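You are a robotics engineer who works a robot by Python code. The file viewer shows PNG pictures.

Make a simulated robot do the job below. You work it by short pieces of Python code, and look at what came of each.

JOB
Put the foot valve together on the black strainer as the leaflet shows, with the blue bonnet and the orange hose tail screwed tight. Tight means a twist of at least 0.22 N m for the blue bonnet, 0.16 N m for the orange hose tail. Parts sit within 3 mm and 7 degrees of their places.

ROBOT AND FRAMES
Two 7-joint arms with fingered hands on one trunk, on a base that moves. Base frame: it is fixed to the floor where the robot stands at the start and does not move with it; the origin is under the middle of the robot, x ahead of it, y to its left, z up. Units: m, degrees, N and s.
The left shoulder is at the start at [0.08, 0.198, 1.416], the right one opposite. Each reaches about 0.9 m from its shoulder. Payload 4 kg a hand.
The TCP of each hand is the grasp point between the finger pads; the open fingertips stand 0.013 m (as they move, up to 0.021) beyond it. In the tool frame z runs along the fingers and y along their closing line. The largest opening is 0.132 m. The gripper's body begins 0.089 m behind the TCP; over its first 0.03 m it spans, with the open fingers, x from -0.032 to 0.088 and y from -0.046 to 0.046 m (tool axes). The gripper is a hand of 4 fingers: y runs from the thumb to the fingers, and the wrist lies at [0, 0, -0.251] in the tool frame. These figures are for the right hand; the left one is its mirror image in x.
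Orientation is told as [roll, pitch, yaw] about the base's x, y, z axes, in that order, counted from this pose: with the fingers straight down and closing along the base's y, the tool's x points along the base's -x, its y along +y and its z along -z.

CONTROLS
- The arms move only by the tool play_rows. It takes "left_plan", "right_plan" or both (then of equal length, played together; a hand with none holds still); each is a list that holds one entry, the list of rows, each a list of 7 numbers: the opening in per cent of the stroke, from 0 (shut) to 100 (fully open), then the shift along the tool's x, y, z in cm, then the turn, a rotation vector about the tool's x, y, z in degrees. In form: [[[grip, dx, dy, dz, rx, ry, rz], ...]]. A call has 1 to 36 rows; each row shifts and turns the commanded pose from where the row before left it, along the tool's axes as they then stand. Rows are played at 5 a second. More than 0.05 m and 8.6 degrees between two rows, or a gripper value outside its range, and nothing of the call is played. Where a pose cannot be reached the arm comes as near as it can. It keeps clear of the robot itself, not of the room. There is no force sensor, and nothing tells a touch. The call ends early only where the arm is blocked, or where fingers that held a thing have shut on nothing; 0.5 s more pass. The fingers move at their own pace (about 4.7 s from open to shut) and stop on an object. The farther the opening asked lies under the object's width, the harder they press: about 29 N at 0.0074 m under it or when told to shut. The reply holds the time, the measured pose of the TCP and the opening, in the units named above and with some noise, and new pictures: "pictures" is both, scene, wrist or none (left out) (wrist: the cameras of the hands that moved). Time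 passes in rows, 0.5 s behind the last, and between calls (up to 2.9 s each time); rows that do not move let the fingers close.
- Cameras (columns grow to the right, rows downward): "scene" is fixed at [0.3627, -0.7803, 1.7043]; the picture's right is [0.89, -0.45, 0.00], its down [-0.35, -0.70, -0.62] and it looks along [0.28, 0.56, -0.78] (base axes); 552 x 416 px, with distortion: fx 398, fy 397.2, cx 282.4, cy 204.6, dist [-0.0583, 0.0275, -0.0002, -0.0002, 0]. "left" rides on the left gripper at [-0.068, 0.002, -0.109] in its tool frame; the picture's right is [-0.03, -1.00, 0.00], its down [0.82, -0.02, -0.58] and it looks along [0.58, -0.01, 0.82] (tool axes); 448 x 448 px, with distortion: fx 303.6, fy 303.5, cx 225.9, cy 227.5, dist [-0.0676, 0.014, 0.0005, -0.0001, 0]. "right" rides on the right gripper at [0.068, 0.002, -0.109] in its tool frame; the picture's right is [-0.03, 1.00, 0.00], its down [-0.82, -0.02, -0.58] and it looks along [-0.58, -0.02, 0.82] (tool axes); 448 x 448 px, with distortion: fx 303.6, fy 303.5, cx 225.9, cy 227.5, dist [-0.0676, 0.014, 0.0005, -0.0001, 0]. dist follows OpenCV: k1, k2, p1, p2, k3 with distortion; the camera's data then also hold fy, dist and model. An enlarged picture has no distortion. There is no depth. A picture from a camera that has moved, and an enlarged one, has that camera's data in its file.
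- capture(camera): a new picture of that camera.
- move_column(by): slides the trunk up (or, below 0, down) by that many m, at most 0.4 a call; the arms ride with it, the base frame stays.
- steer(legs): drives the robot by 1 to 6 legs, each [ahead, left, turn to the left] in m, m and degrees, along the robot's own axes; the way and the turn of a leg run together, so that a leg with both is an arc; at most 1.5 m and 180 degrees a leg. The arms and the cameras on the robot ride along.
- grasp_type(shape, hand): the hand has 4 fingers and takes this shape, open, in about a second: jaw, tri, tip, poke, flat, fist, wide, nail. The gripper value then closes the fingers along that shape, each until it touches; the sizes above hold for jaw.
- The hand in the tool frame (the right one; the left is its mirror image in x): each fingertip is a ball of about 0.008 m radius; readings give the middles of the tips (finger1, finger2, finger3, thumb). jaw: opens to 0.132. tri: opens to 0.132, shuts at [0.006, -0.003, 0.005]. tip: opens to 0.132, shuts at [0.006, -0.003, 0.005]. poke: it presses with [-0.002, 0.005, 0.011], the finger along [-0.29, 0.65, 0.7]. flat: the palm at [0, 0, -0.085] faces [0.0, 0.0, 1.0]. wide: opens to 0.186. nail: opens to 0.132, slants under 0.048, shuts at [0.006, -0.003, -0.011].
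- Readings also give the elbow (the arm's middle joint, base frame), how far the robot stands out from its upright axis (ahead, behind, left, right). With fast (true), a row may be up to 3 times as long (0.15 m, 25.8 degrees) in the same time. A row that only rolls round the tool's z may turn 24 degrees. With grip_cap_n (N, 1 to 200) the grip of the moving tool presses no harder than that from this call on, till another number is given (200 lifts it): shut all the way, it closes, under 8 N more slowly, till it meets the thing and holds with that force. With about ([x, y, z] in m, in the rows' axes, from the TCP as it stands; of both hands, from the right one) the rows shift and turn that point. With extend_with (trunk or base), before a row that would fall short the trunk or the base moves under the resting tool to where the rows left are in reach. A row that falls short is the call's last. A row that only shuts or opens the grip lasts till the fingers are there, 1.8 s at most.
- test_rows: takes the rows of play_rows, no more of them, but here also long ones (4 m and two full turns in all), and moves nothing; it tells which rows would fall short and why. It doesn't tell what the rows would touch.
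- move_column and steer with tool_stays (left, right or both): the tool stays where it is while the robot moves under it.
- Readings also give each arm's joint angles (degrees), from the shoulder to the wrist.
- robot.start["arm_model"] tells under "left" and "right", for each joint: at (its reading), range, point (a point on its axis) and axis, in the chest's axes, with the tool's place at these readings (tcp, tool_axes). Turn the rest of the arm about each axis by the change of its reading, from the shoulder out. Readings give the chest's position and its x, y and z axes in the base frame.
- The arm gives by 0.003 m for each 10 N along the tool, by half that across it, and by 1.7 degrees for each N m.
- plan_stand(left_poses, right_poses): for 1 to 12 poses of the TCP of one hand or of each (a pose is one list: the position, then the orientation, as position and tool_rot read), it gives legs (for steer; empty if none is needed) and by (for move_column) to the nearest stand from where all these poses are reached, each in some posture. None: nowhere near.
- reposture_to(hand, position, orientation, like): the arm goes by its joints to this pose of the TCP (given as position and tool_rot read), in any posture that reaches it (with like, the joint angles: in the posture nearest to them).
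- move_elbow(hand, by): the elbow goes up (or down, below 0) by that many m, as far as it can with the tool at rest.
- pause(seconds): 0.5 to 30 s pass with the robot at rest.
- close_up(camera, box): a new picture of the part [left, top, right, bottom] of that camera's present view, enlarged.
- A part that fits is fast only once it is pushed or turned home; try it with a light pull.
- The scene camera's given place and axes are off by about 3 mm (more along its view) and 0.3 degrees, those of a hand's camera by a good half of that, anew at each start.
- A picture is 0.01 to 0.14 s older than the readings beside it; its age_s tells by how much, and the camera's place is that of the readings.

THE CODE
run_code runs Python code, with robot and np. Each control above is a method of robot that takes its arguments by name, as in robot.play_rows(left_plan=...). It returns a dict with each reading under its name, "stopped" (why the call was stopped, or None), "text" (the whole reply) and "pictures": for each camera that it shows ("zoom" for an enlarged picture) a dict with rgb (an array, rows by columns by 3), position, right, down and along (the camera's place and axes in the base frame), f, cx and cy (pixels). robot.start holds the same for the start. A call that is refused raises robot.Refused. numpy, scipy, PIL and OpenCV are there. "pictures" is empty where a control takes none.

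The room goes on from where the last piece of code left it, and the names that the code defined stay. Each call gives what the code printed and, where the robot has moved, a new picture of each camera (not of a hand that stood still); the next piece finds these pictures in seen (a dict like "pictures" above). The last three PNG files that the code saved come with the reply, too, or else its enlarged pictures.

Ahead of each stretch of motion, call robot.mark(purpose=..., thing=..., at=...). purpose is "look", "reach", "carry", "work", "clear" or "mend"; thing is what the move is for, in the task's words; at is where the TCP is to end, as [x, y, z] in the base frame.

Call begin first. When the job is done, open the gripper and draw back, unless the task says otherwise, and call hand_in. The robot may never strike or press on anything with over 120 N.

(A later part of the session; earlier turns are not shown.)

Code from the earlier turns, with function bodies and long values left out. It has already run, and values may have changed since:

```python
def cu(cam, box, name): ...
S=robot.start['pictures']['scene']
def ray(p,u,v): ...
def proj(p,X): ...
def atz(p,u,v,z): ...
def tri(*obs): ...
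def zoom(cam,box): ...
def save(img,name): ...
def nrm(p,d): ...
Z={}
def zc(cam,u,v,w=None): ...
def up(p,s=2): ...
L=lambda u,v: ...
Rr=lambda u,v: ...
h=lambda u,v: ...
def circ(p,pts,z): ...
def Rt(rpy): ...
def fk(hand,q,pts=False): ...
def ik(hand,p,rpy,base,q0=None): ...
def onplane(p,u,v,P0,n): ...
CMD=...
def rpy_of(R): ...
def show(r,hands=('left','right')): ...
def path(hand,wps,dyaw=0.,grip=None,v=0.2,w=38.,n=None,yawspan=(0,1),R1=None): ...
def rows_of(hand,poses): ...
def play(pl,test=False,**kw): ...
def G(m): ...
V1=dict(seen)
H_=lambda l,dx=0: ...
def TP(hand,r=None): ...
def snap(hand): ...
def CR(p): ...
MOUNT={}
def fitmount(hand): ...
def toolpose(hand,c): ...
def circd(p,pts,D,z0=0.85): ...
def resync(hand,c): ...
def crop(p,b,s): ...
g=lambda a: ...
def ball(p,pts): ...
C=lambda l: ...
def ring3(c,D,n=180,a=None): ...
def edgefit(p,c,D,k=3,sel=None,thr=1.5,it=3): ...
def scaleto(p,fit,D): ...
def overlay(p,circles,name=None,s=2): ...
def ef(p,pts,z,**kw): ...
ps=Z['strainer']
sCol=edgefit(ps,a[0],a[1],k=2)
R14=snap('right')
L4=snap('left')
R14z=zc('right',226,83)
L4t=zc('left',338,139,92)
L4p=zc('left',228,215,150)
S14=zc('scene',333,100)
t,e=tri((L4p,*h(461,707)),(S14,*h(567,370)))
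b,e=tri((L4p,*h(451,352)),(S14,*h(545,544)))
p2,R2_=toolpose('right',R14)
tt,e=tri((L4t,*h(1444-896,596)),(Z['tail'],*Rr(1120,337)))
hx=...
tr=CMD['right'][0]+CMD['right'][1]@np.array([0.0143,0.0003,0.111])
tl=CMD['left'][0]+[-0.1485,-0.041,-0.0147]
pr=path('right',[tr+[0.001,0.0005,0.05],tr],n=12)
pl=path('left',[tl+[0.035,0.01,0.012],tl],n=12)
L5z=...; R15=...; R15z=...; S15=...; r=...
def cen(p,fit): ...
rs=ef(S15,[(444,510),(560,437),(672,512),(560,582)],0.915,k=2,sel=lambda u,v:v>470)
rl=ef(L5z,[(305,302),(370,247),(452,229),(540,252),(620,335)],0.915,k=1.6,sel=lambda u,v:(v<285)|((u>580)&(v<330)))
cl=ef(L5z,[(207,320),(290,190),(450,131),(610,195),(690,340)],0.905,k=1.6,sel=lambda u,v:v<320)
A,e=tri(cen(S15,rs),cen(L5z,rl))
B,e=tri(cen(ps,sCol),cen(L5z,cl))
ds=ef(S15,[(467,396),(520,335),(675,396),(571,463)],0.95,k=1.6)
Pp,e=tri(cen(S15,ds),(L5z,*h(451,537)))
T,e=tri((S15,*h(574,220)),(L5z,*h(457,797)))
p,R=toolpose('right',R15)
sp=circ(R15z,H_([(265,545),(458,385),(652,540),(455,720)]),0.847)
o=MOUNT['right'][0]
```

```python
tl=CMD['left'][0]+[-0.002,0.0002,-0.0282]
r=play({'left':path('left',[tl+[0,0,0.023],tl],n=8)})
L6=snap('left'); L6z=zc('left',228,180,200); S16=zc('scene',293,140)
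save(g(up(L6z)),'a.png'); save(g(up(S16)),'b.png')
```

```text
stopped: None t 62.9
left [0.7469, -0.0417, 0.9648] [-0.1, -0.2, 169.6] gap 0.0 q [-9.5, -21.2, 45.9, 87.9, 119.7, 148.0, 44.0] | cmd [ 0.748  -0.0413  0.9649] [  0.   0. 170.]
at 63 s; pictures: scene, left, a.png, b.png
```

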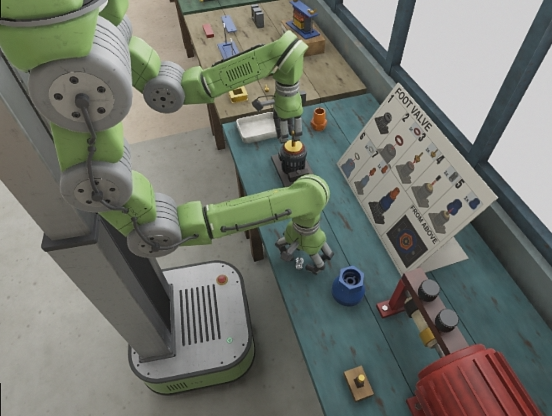

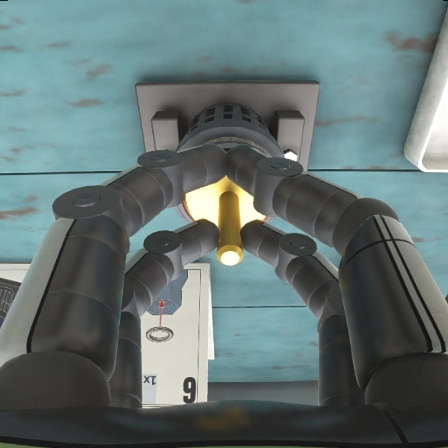

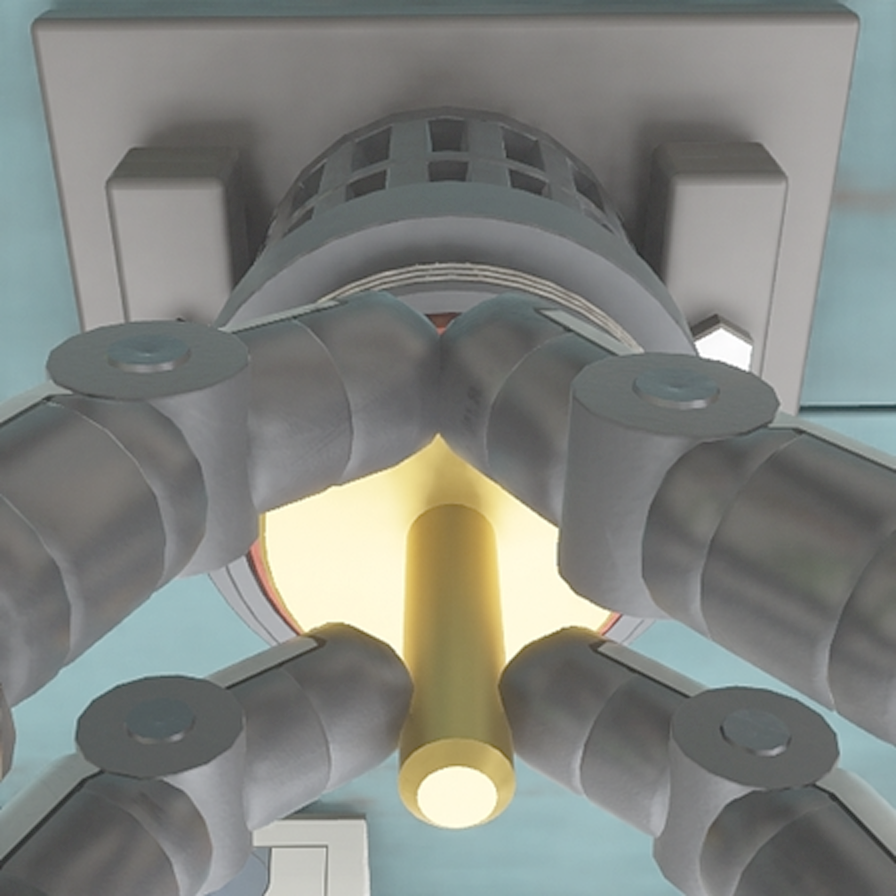

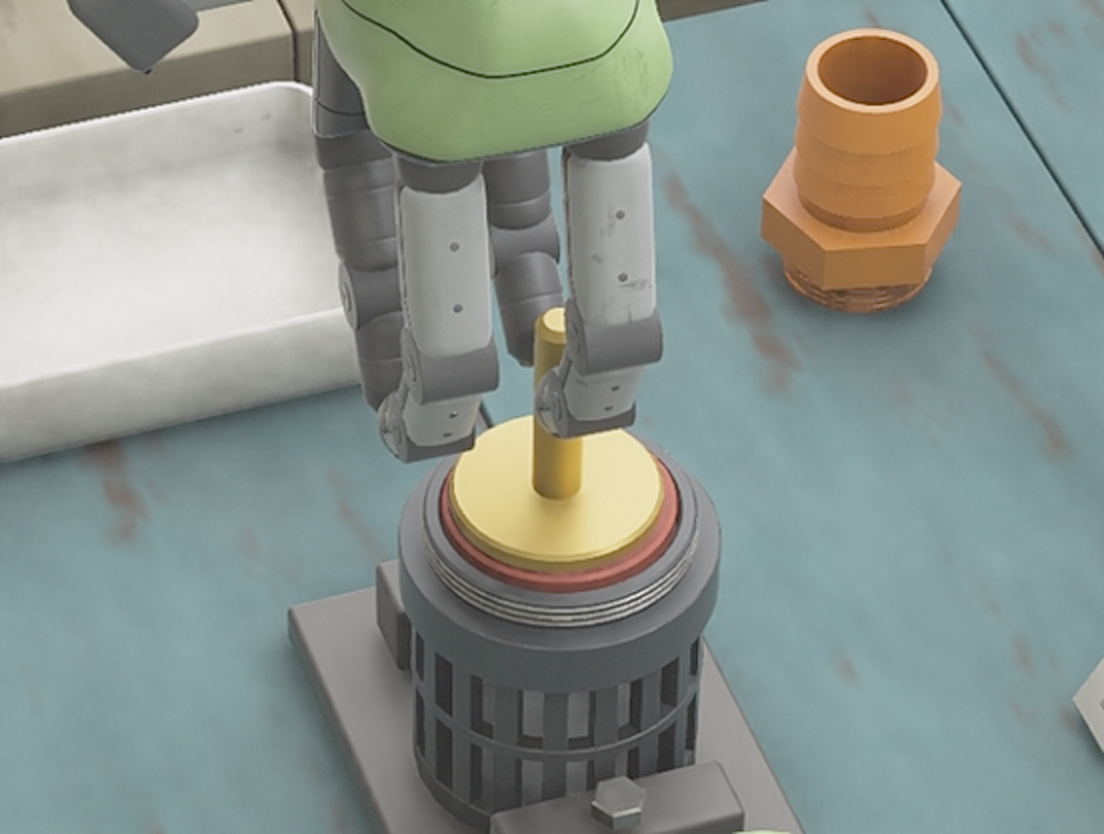

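```python
robot.mark(purpose='clear',thing='poppet',at=[0.90,0.22,0.96])
tr=CMD['right'][0]+CMD['right'][1]@np.array([-0.0014,0.001,0.0])
pr=path('right',[tr],n=1); pr+=[(pr[-1][0],pr[-1][1],G(0.010))]*2
tl=CMD['left'][0]+[0.0003,0,-0.0005]
pl=path('left',[tl],n=1); pl+=[(pl[-1][0],pl[-1][1],G(0.035))]*2
r=play({'right':pr,'left':pl},grip_cap_n=8); print(r['right_fingertips'],r['left_fingertips'])
if not r['stopped'] and r['left_finger_gap']>0.025:
    pl=path('left',[tl+[0,0,0.03],[0.79,0.07,1.005],[0.90,0.22,0.96]],dyaw=70,yawspan=(0.15,1),v=0.16,grip=G(0.05))
    pr=path('right',[tr+[0,0,0.03]],n=6)
    r=play({'right':pr,'left':pl},test=True)
    if 'short' not in r['text']:
        r=play({'right':pr,'left':pl})
        R16=snap('right'); L7=snap('left'); R16z=zc('right',226,180,130); S17=zc('scene',293,140); S17s=zc('scene',300,255)
        save(g(up(R16z)),'a.png'); save(g(up(S17)),'b.png'); save(g(up(S17s)),'c.png')
```

```text
stopped: None t 65.7
right [0.6429, -0.3378, 0.8285] [0.1, -0.2, 30.1] gap 0.0115 q [-4.7, -14.0, 16.6, 90.7, 142.6, 114.0, 11.8] | cmd [ 0.643  -0.3371  0.8292] [ 0.   0.  29.8]
left [0.748, -0.0401, 0.9637] [-0.1, -0.1, 169.6] gap 0.0353 q [-9.3, -20.9, 45.4, 87.9, 120.1, 147.5, 44.2] | cmd [ 0.7483 -0.0413  0.9644] [  0.   0. 170.]
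[[0.0184, 0.0144, -0.0097], [-0.0178, 0.0108, -0.012], [-0.0179, -0.0113, -0.0121], [0.019, -0.0169, -0.0106]] [[-0.018, 0.0251, 0.005], [0.0177, 0.026, 0.0055], [0.0178, -0.0252, 0.0052], [-0.0185, -0.0256, 0.0051]]
15 every row is in reach
left fingertips at the last pose, as now bent (base frame): [[0.915, 0.192, 0.955], [0.934, 0.222, 0.955], [0.89, 0.248, 0.956], [0.871, 0.217, 0.956]]
right fingertips at the last pose, as now bent (base frame): [[0.621, -0.334, 0.868], [0.653, -0.318, 0.87], [0.664, -0.337, 0.87], [0.635, -0.361, 0.869]]
stopped: None t 69.6
right [0.6451, -0.3373, 0.8578] [0.1, -0.2, 30.1] gap 0.0109 q [-4.8, -10.5, 9.8, 101.2, 136.4, 124.9, 5.7] | cmd [ 0.643  -0.3371  0.8592] [ 0.   0.  29.8]
left [0.9018, 0.2205, 0.959] [-0.2, -0.1, -120.4] gap 0.0501 q [29.9, 9.4, 35.6, 60.8, 130.0, 134.3, 85.0] | cmd [0.9  0.22 0.96] [   0.    0. -120.]
at 70 s; pictures: scene, right, left, a.png, b.png, c.png
```

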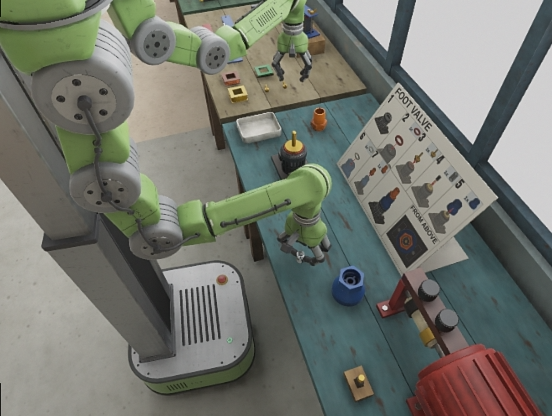

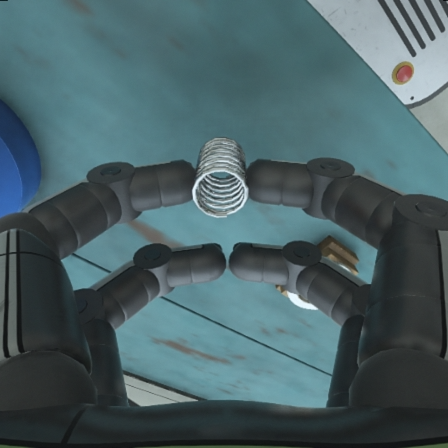

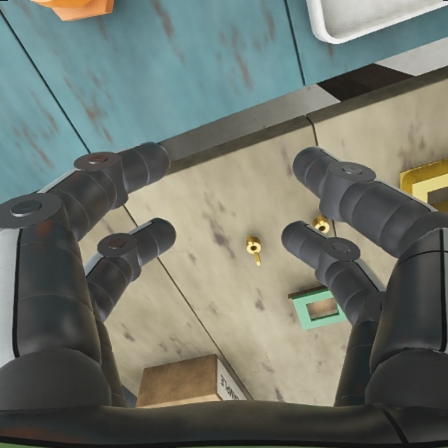

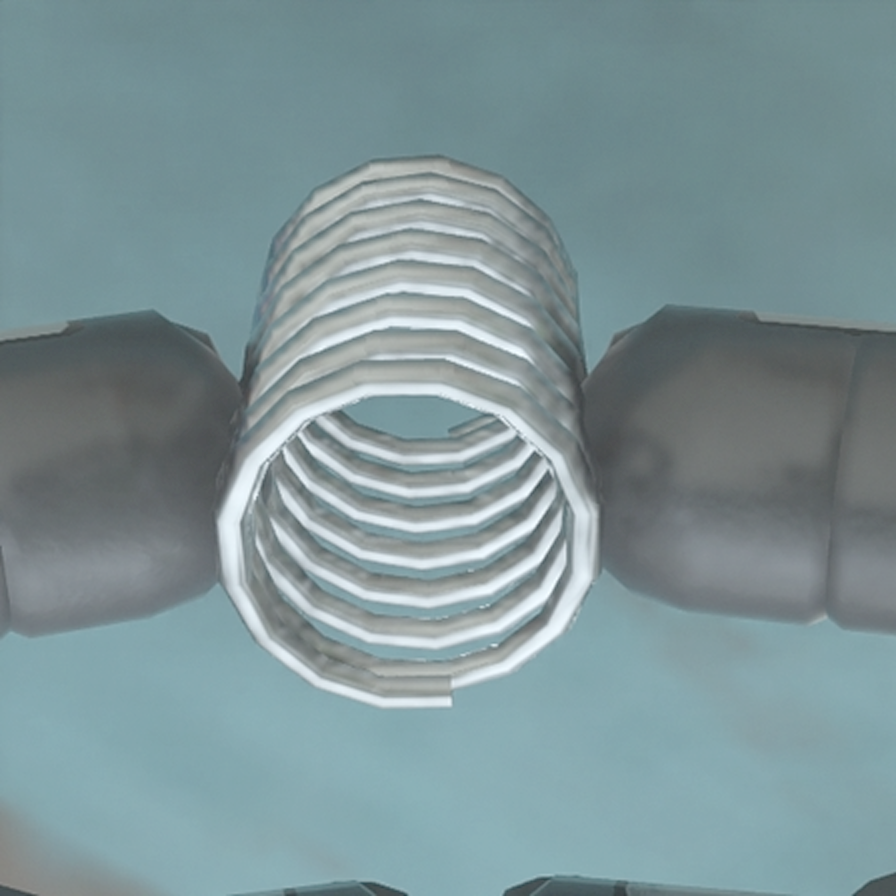

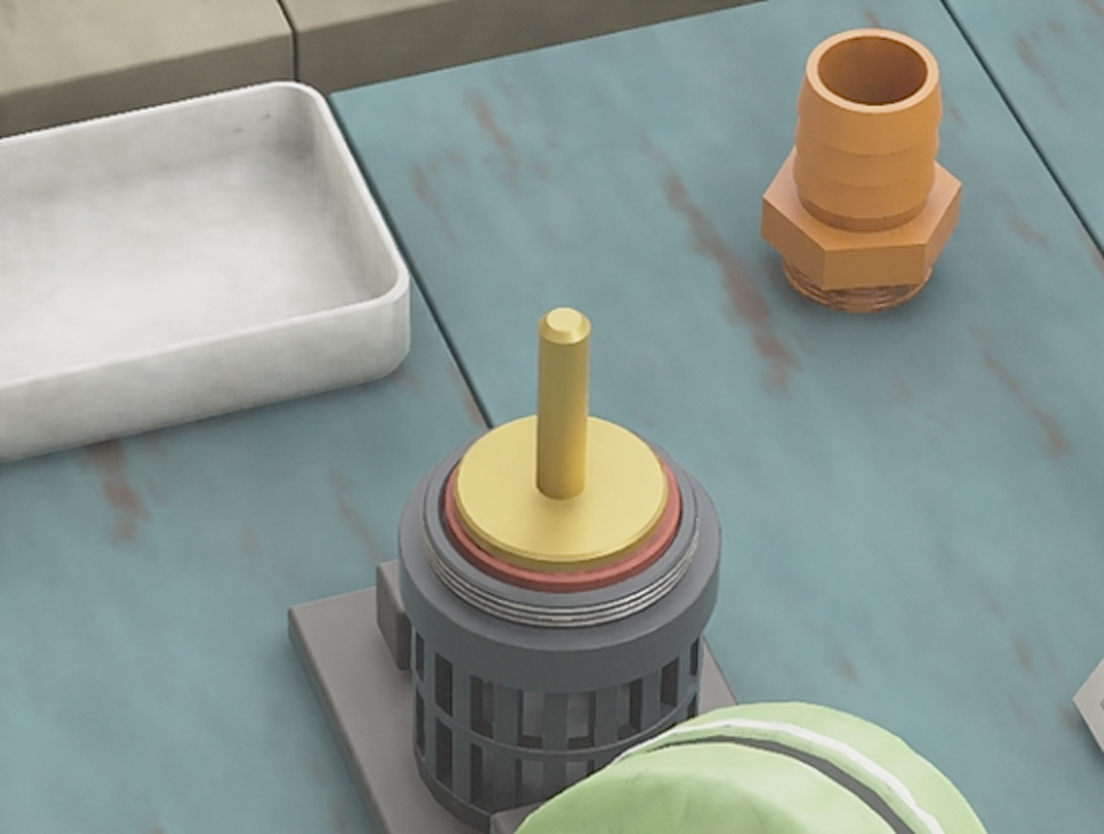

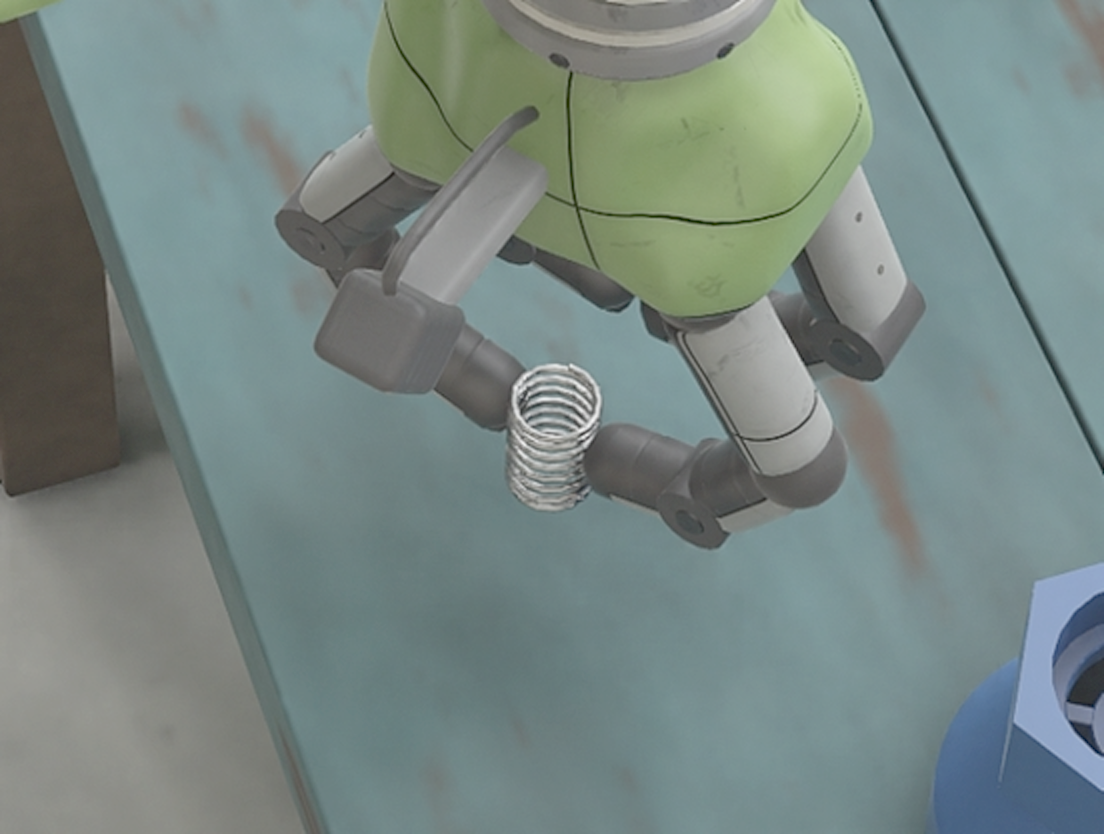

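```python
robot.mark(purpose='carry',thing='spring',at=[0.787,-0.037,0.932])
pr=path('right',[[0.69,-0.27,0.94],[0.77,-0.09,1.003],[0.7862,-0.0371,0.991]],dyaw=-19.8,v=0.15)
r=play({'right':pr},test=True)
if 'short' not in r['text']:
    r=play({'right':pr})
    R17=snap('right'); R17z=zc('right',222,150,150); S18=zc('scene',293,130)
    save(g(up(R17z)),'a.png'); save(g(up(S18)),'b.png')
```

```text
18 every row is in reach
right fingertips at the last pose, as now bent (base frame): [[0.764, -0.026, 1.002], [0.8, -0.025, 1.004], [0.804, -0.041, 1.004], [0.769, -0.057, 1.002]]
stopped: None t 74.0
right [0.7855, -0.0366, 0.9906] [0.3, -0.4, 10.4] gap 0.011 q [-43.8, 29.9, 5.2, 77.2, 121.7, 145.8, 49.9] | cmd [ 0.7862 -0.0371  0.991 ] [ 0.  0. 10.]
at 74 s; pictures: scene, right, a.png, b.png
```

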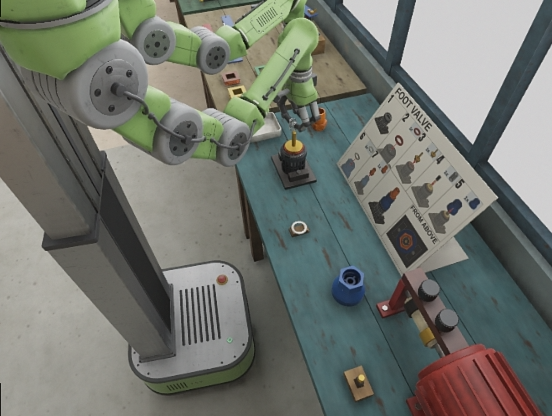

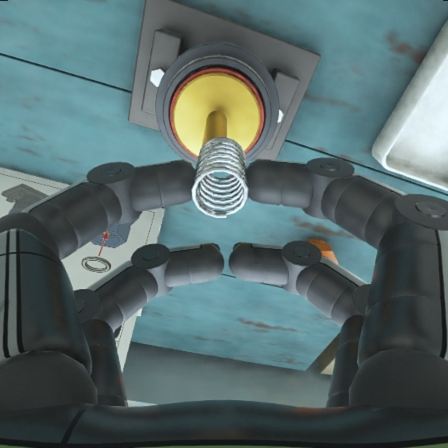

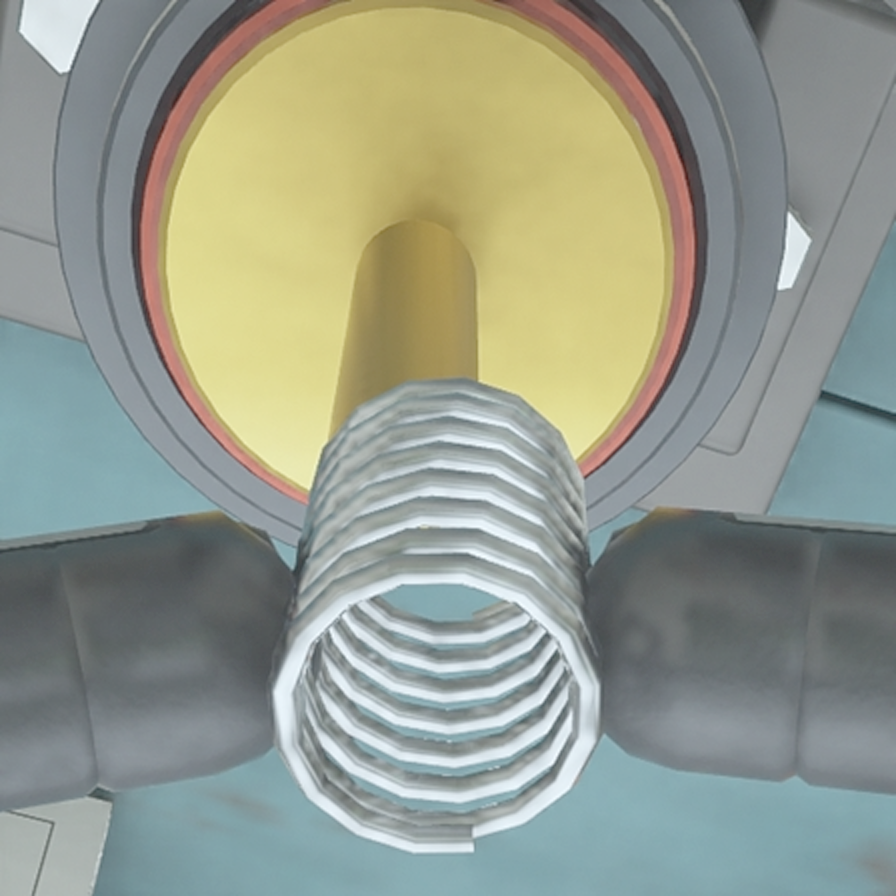

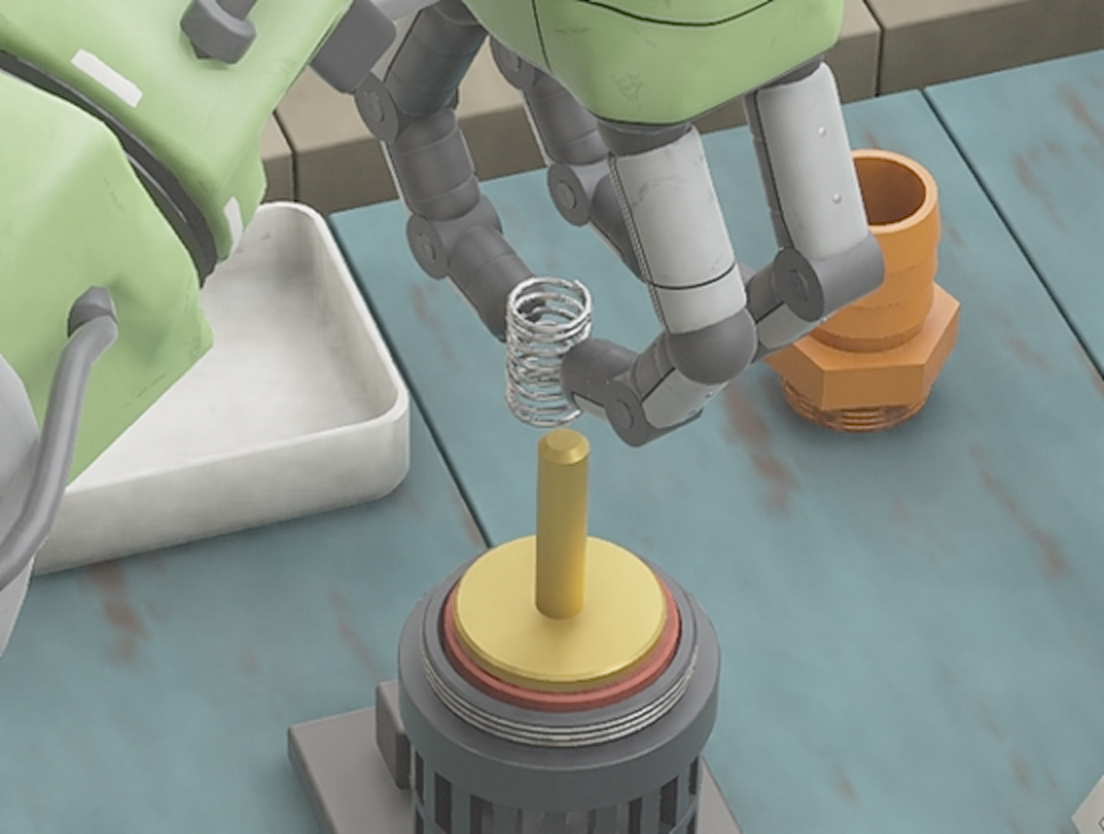

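```python
dh=ef(R17z,[(166,250),(420,8),(664,260),(230,430),(600,432)],0.919,k=1.6); ds=ef(S18,[(457,606),(510,542),(665,606),(561,676)],0.919,k=1.6)
Dc,e=tri(cen(R17z,dh),cen(S18,ds));print(dh,ds,'disc',Dc,e)
st,e=tri((R17z,*h(437,708)),(S18,*h(550,302)));print('spring top',st,e,st-Dc)
sb,e=tri((R17z,*h(447,509)),(S18,*h(546,399)));print('spring bot',sb,e,sb-Dc)
print('stem top',atz(S18,*h(563,441),Dc[2]+0.051))
print(circ(R17z,H_([(318,490),(450,378),(582,500),(445,643)]),sb[2]),circ(R17z,H_([(271,705),(438,562),(602,705),(435,853)]),st[2]))
```

```text
(array([ 0.7692, -0.0446,  0.919 ]), 0.04986, 158, 162) (array([ 0.7696, -0.0406,  0.919 ]), 0.04933, 148, 158) disc [ 0.7676 -0.0447  0.9232] [0.0003, 0.0003]
spring top [ 0.7645 -0.0421  1.0135] [0.0004, 0.0004] [-0.0032  0.0026  0.0903]
spring bot [ 0.7645 -0.0416  0.985 ] [0.0005, 0.0005] [-0.0032  0.0031  0.0618]
stem top [ 0.7667 -0.0453  0.9742]
(array([ 0.7656, -0.0414,  0.985 ]), np.float64(0.0189), np.float64(0.0003)) (array([ 0.7654, -0.042 ,  1.0135]), np.float64(0.0186), np.float64(0.0))
at 74 s; pictures: none, as the robot has not moved
```

```python
tr=CMD['right'][0]+[0.0028,-0.0033,-0.0598]
r=play({'right':path('right',[tr+[0,0,0.055],tr],n=13)})
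R18=snap('right'); R18z=zc('right',222,160,180); S19=zc('scene',293,140)
save(g(up(R18z)),'a.png'); save(g(up(S19)),'b.png')
```

```text
stopped: None t 77.1
right [0.7879, -0.0393, 0.9311] [0.2, -0.2, 10.4] gap 0.0109 q [-43.4, 31.2, -1.3, 72.8, 134.3, 128.1, 62.1] | cmd [ 0.789  -0.0404  0.9312] [ 0.  0. 10.]
at 77 s; pictures: scene, right, a.png, b.png
```

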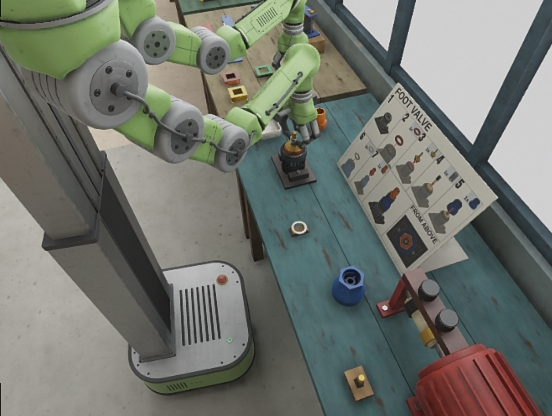

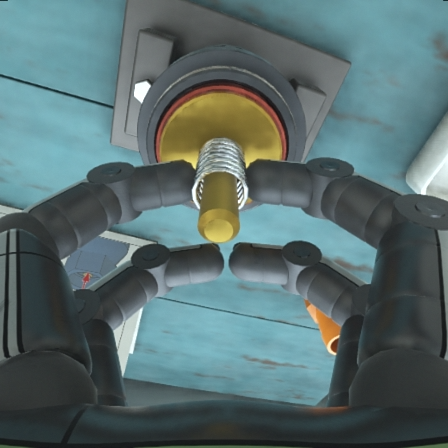

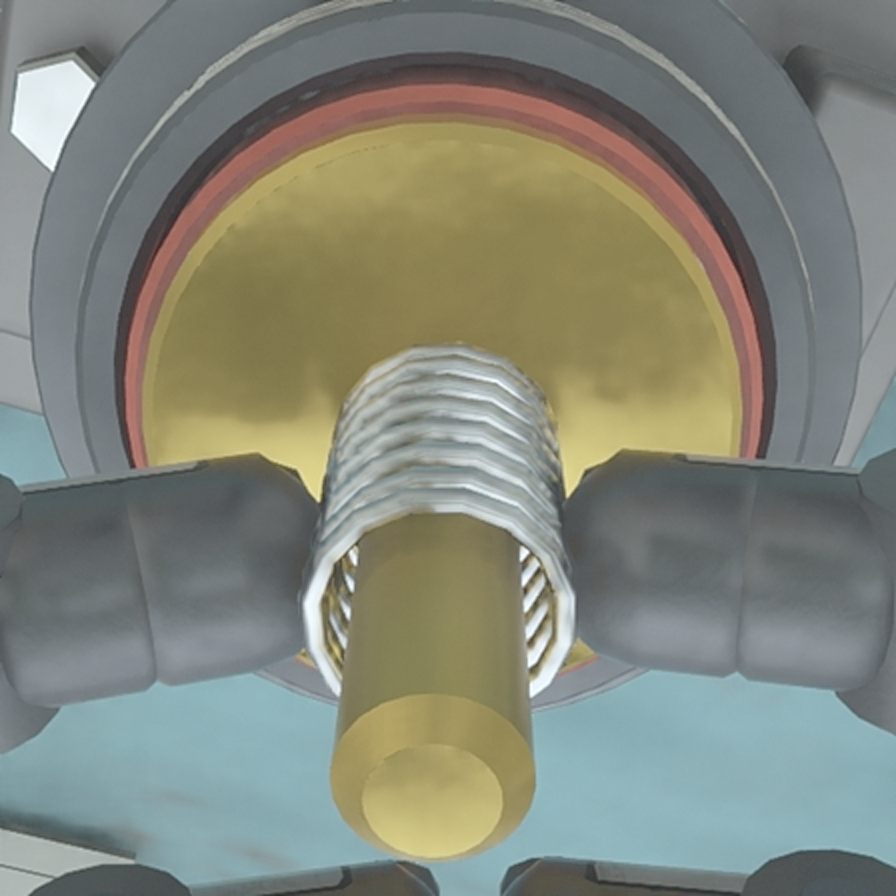

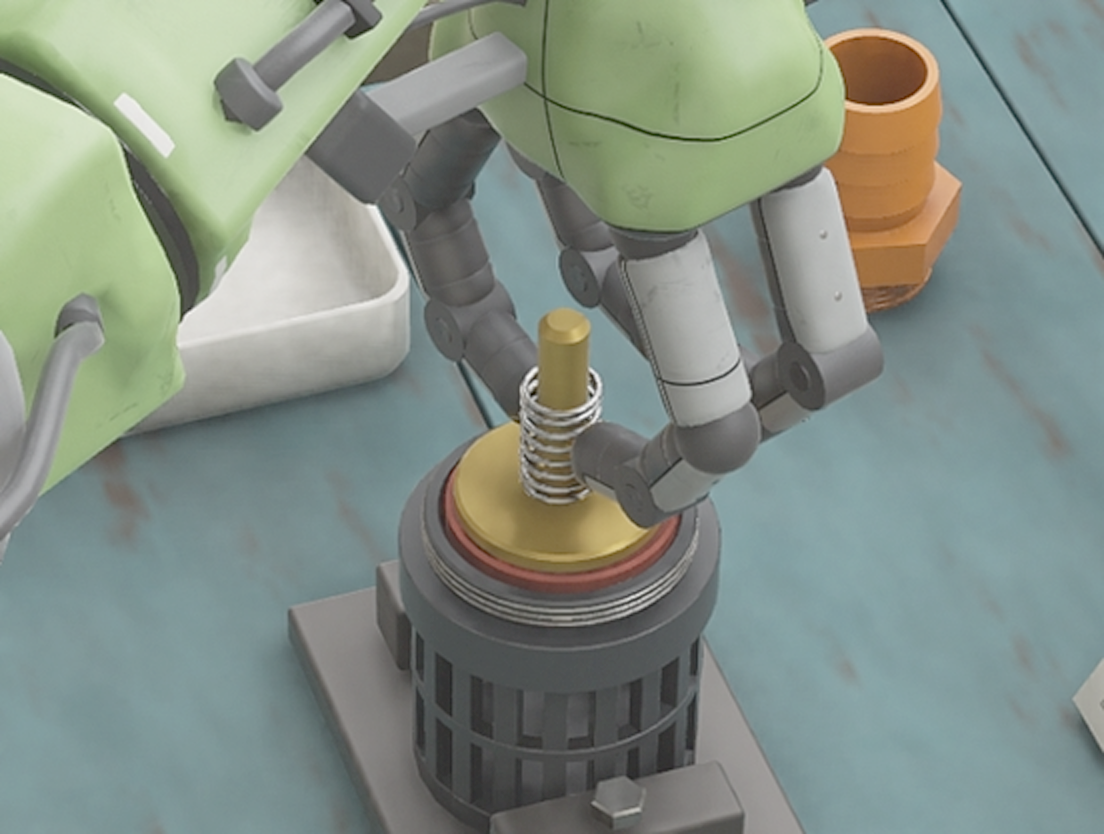

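```python
print('post',tri((V1['right'],345,379),(S,1210/3,826/3)))
robot.mark(purpose='clear',thing='spring',at=[0.789,-0.045,1.005])
p0=CMD['right'][0].copy()
r=play({'right':[(p0,CMD['right'][1],G(0.04))]+path('right',[p0+[0,0,0.045],p0+[0,-0.005,0.074]],grip=G(0.04),n=6)})
r=robot.grasp_type(shape='jaw',hand='right'); CMD['right'][2]=100.; show(r,['right'])
robot.mark(purpose='reach',thing='blue bonnet',at=[0.6985,-0.4627,0.883])
pr=path('right',[[0.745,-0.28,0.99],[0.703,-0.445,0.955],[0.6985,-0.4627,0.93]],dyaw=70.3,grip=G(0.062),v=0.18)
r=play({'right':pr},test=True)
if 'short' not in r['text']:
    r=play({'right':pr})
    R19=snap('right'); R19z=zc('right',226,165,200)
    save(g(up(R19z)),'a.png')
```

```text
post (array([ 0.7757, -0.5349,  0.9467]), [0.0041, 0.0041])
stopped: None t 79.8
right [0.7883, -0.0438, 1.0056] [0.2, -0.2, 10.3] gap 0.0397 q [-42.9, 29.3, 8.3, 76.5, 118.1, 150.3, 45.3] | cmd [ 0.789  -0.0454  1.0052] [ 0.  0. 10.]
stopped: None t 80.7
right [0.7883, -0.0437, 1.0055] [0.2, -0.2, 10.3] gap 0.122 q [-42.9, 29.3, 8.3, 76.5, 118.1, 150.3, 45.3] | cmd [ 0.789  -0.0454  1.0052] [ 0.  0. 10.]
17 every row is in reach
right fingertips at the last pose, as now bent (base frame): [[0.624, -0.468, 0.924], [0.629, -0.433, 0.924], [0.775, -0.457, 0.924], [0.768, -0.492, 0.924]]
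stopped: None t 84.6
right [0.6981, -0.463, 0.9277] [-0.1, -0.5, 80.5] gap 0.0613 q [11.7, -4.9, 34.8, 76.6, 129.8, 135.4, -68.1] | cmd [ 0.6985 -0.4627  0.93  ] [ 0.   0.  80.3]
at 85 s; pictures: scene, right, a.png
```

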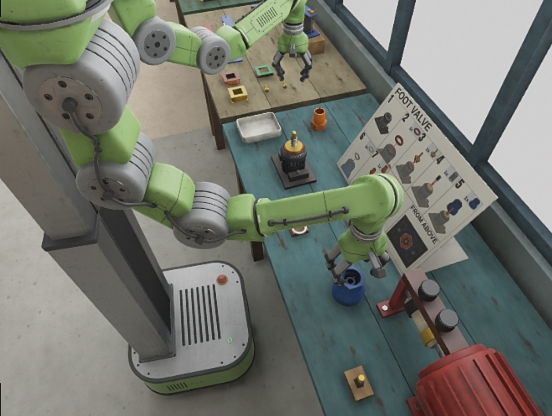

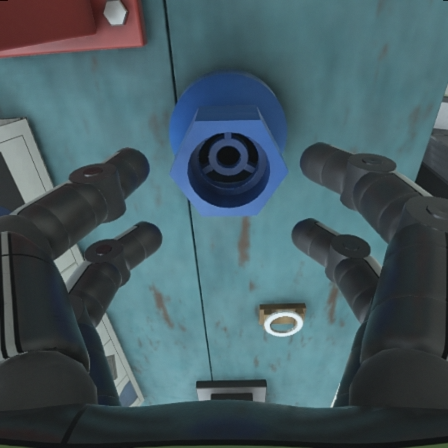

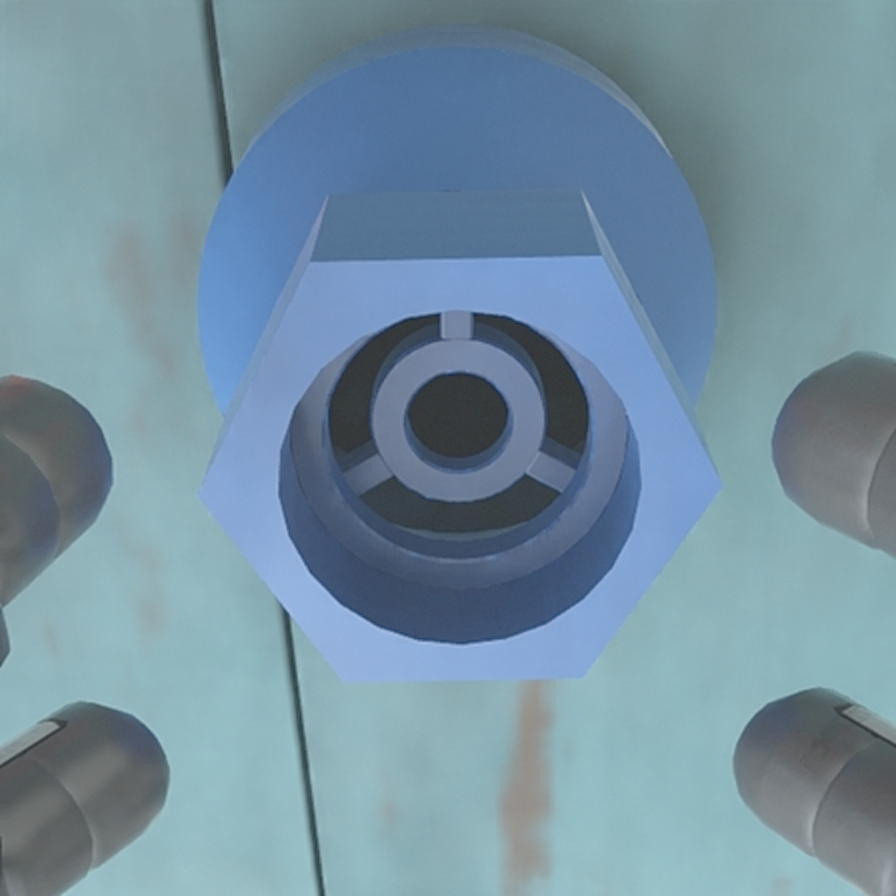

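```python
fitmount('right')
def hexfit(p,pts,z,Rh=None):
    hx=np.array([atz(p,u,v,z) for u,v in pts]); c=hx.mean(0); rr=np.linalg.norm(hx-c,axis=1).mean()
    an=np.degrees(np.angle(np.exp(6j*np.arctan2(*(hx-c)[:,1::-1].T)).mean()))/6
    if Rh: c=p['position']+(c-p['position'])*Rh/rr
    return c,rr,an
hb=hexfit(R19z,H_([(199,496),(311,262),(602,255),(722,486),(584,678),(343,683)]),0.892,0.03107);print(hb)
p,R=toolpose('right',R19);print(p,rpy_of(R),R.T@(hb[0]-p))
print('bore',ef(R19z,[(278,485),(460,310),(641,480),(460,643)],hb[0][2],k=1.6))
for dz in [0.010,0.013,0.016]: print(dz,'floor',circ(R19z,H_([(290,440),(340,540),(460,588),(580,535),(628,440)]),hb[0][2]-dz))
for dz in [0.018,0.022,0.026]: print(dz,'guide',circ(R19z,H_([(404,422),(459,372),(513,421),(459,471)]),hb[0][2]-dz))
o=MOUNT['right'][0]
for pts in ([(20,376),(80,405),(113,465),(100,515)],[(860,352),(800,385),(772,450),(790,505)],[(85,702),(140,722),(170,775),(150,825)],[(815,688),(760,712),(734,765),(755,815)]):
    d,s=ball(R19z,H_(pts)); dt=R.T@d; print(o+dt*(0.005-o[2])/dt[2])
```

```text
(array([ 0.6966, -0.4638,  0.8927]), np.float64(0.03122857562685974), np.float64(-9.662828237939056))
[ 0.6982 -0.4632  0.9282] [ 0.1158 -0.4137 80.5989] [0.0011 0.0014 0.0354]
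bore (array([ 0.6967, -0.4639,  0.8927]), 0.04265, 172, 173)
0.01 floor (array([ 0.6963, -0.466 ,  0.8827]), np.float64(0.0416), np.float64(0.0002))
0.013 floor (array([ 0.6965, -0.4647,  0.8797]), np.float64(0.0424), np.float64(0.0002))
0.016 floor (array([ 0.6967, -0.4634,  0.8767]), np.float64(0.0433), np.float64(0.0003))
0.018 guide (array([ 0.6965, -0.4648,  0.8747]), np.float64(0.0138), np.float64(0.0002))
0.022 guide (array([ 0.6967, -0.4631,  0.8707]), np.float64(0.0141), np.float64(0.0002))
0.026 guide (array([ 0.697 , -0.4615,  0.8667]), np.float64(0.0144), np.float64(0.0002))
[ 0.0186 -0.0392  0.005 ]
[0.0187 0.0388 0.005 ]
[-0.0174 -0.0391  0.005 ]
[-0.0177  0.0388  0.005 ]
at 85 s; pictures: none, as the robot has not moved
```

```python
CMD['right'][0]=np.array([0.6982,-0.4631,0.9285]); CMD['right'][1]=Rt([0,-0.38,80.55])
tr=np.array([0.6967,-0.4632,0.886])
pr=path('right',[tr+[0,0,0.025],tr],n=7,R1=Rt([0,0,80.35]),yawspan=(0,0.5)); pr+=[pr[-1]]+[(pr[-1][0],pr[-1][1],G(0.030))]*2
r=play({'right':pr},grip_cap_n=20); print(r['right_fingertips'])
R20=snap('right'); R20z=zc('right',226,200,240)
robot.mark(purpose='carry',thing='blue bonnet',at=[0.768,-0.043,0.98])
r=play({'right':path('right',[tr+[0,0.002,0.03]],n=4)})
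R21=snap('right'); R21z=zc('right',226,200,240); S21=zc('scene',350,278)
save(np.hstack([g(up(R20z)),g(up(R21z))]),'a.png'); save(g(up(S21)),'b.png')
```

```text
stopped: None t 88.3
right [0.6975, -0.4626, 0.8856] [-0.3, 0.2, 80.7] gap 0.0402 q [11.4, -2.9, 27.8, 75.5, 136.5, 124.3, -60.7] | cmd [ 0.6967 -0.4632  0.886 ] [ 0.    0.   80.35]
[[0.0186, 0.0266, 0.004], [-0.0179, 0.0259, 0.0039], [-0.0178, -0.0257, 0.0038], [0.0192, -0.0264, 0.0036]]
stopped: None t 89.5
right [0.6975, -0.4613, 0.9176] [-0.3, 0.2, 80.7] gap 0.0402 q [11.1, -5.1, 33.0, 77.3, 131.4, 132.3, -65.5] | cmd [ 0.6967 -0.4612  0.916 ] [ 0.    0.   80.35]
at 90 s; pictures: scene, right, a.png, b.png
```

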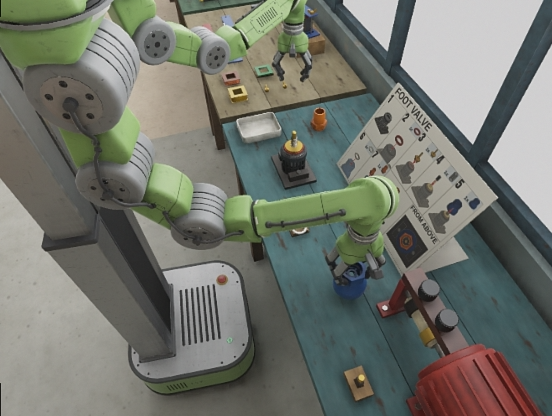

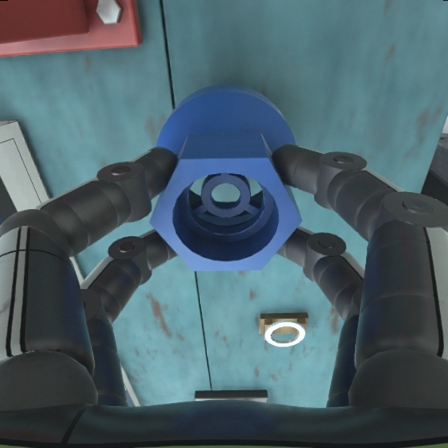

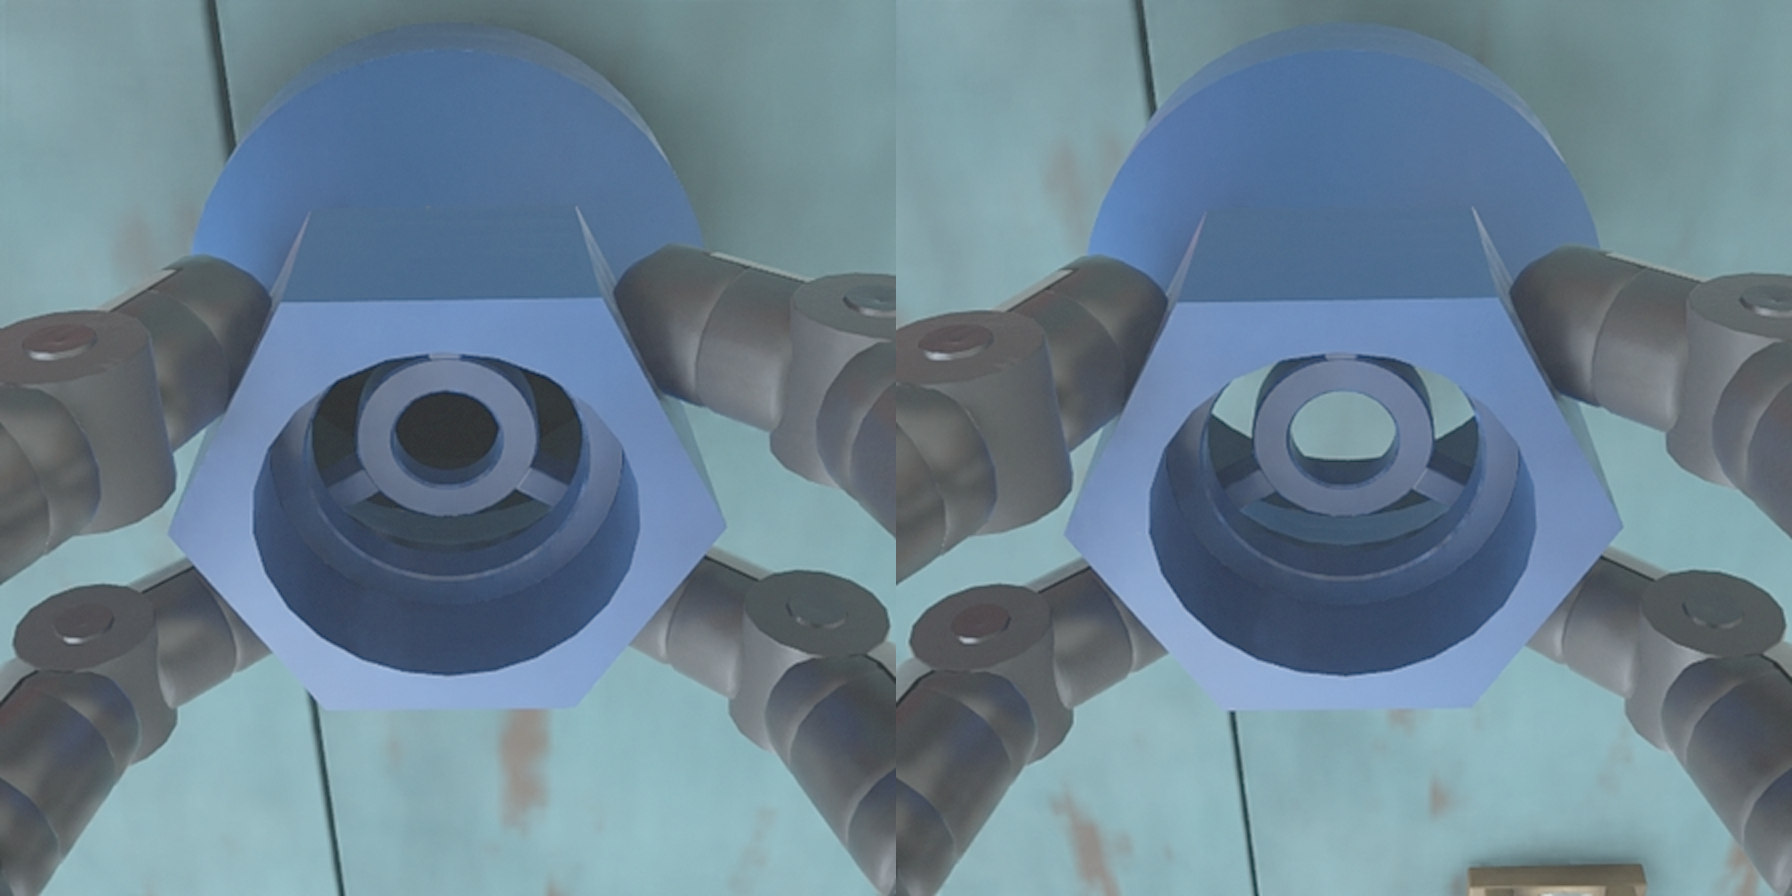

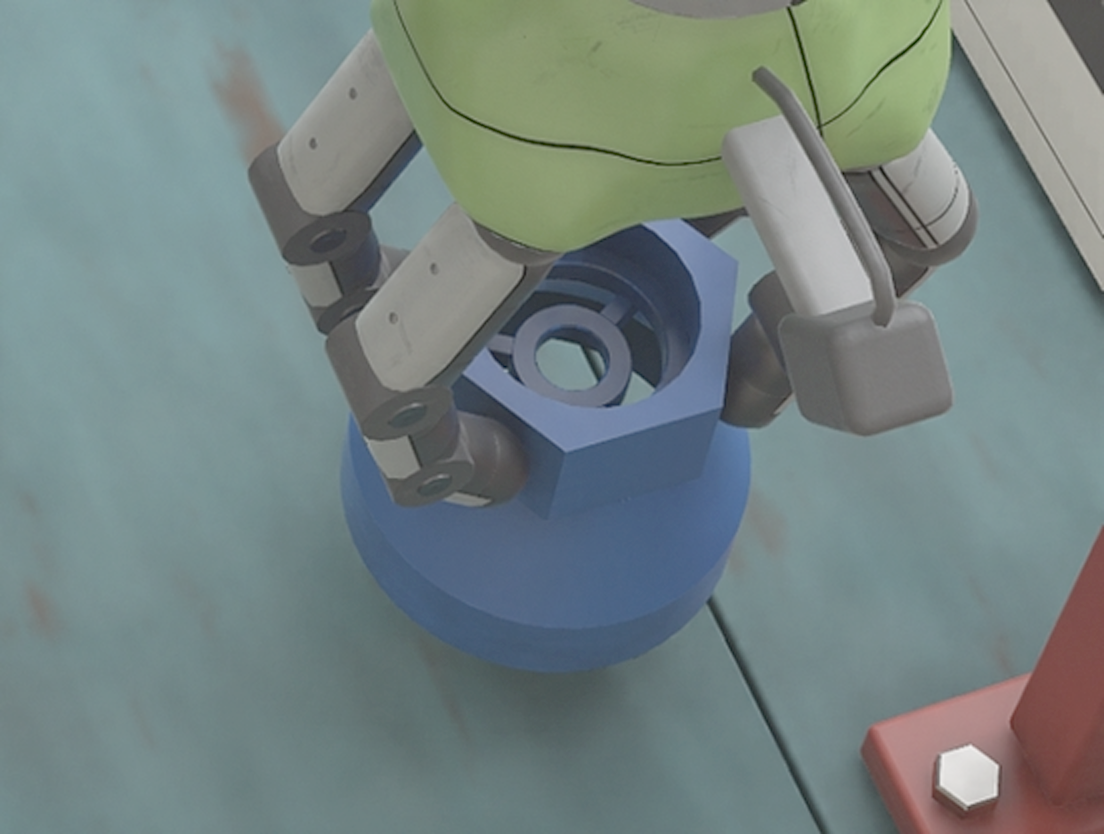

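```python
pr=path('right',[[0.712,-0.38,0.985],[0.755,-0.14,1.058],[0.7682,-0.050,1.056],[0.7685,-0.043,1.035],[0.7685,-0.043,1.000]],dyaw=119.65,yawspan=(0.05,0.85),v=0.17)
r=play({'right':pr},test=True)
if 'short' not in r['text']:
    r=play({'right':pr})
    R22=snap('right'); R22z=zc('right',226,170,260); S22=zc('scene',293,138)
    save(g(up(R22z)),'a.png'); save(g(up(S22)),'b.png')
```

```text
27 every row is in reach
right fingertips at the last pose, as now bent (base frame): [[0.795, -0.06, 0.995], [0.761, -0.073, 0.995], [0.743, -0.024, 0.995], [0.778, -0.011, 0.995]]
stopped: None t 95.4
right [0.7684, -0.0412, 1.0] [0.3, -0.2, -160.1] gap 0.0402 q [-44.5, 7.1, 56.1, 40.3, 132.5, 130.3, -127.9] | cmd [ 0.7685 -0.043   1.    ] [   0.    0. -160.]
at 95 s; pictures: scene, right, a.png, b.png
```

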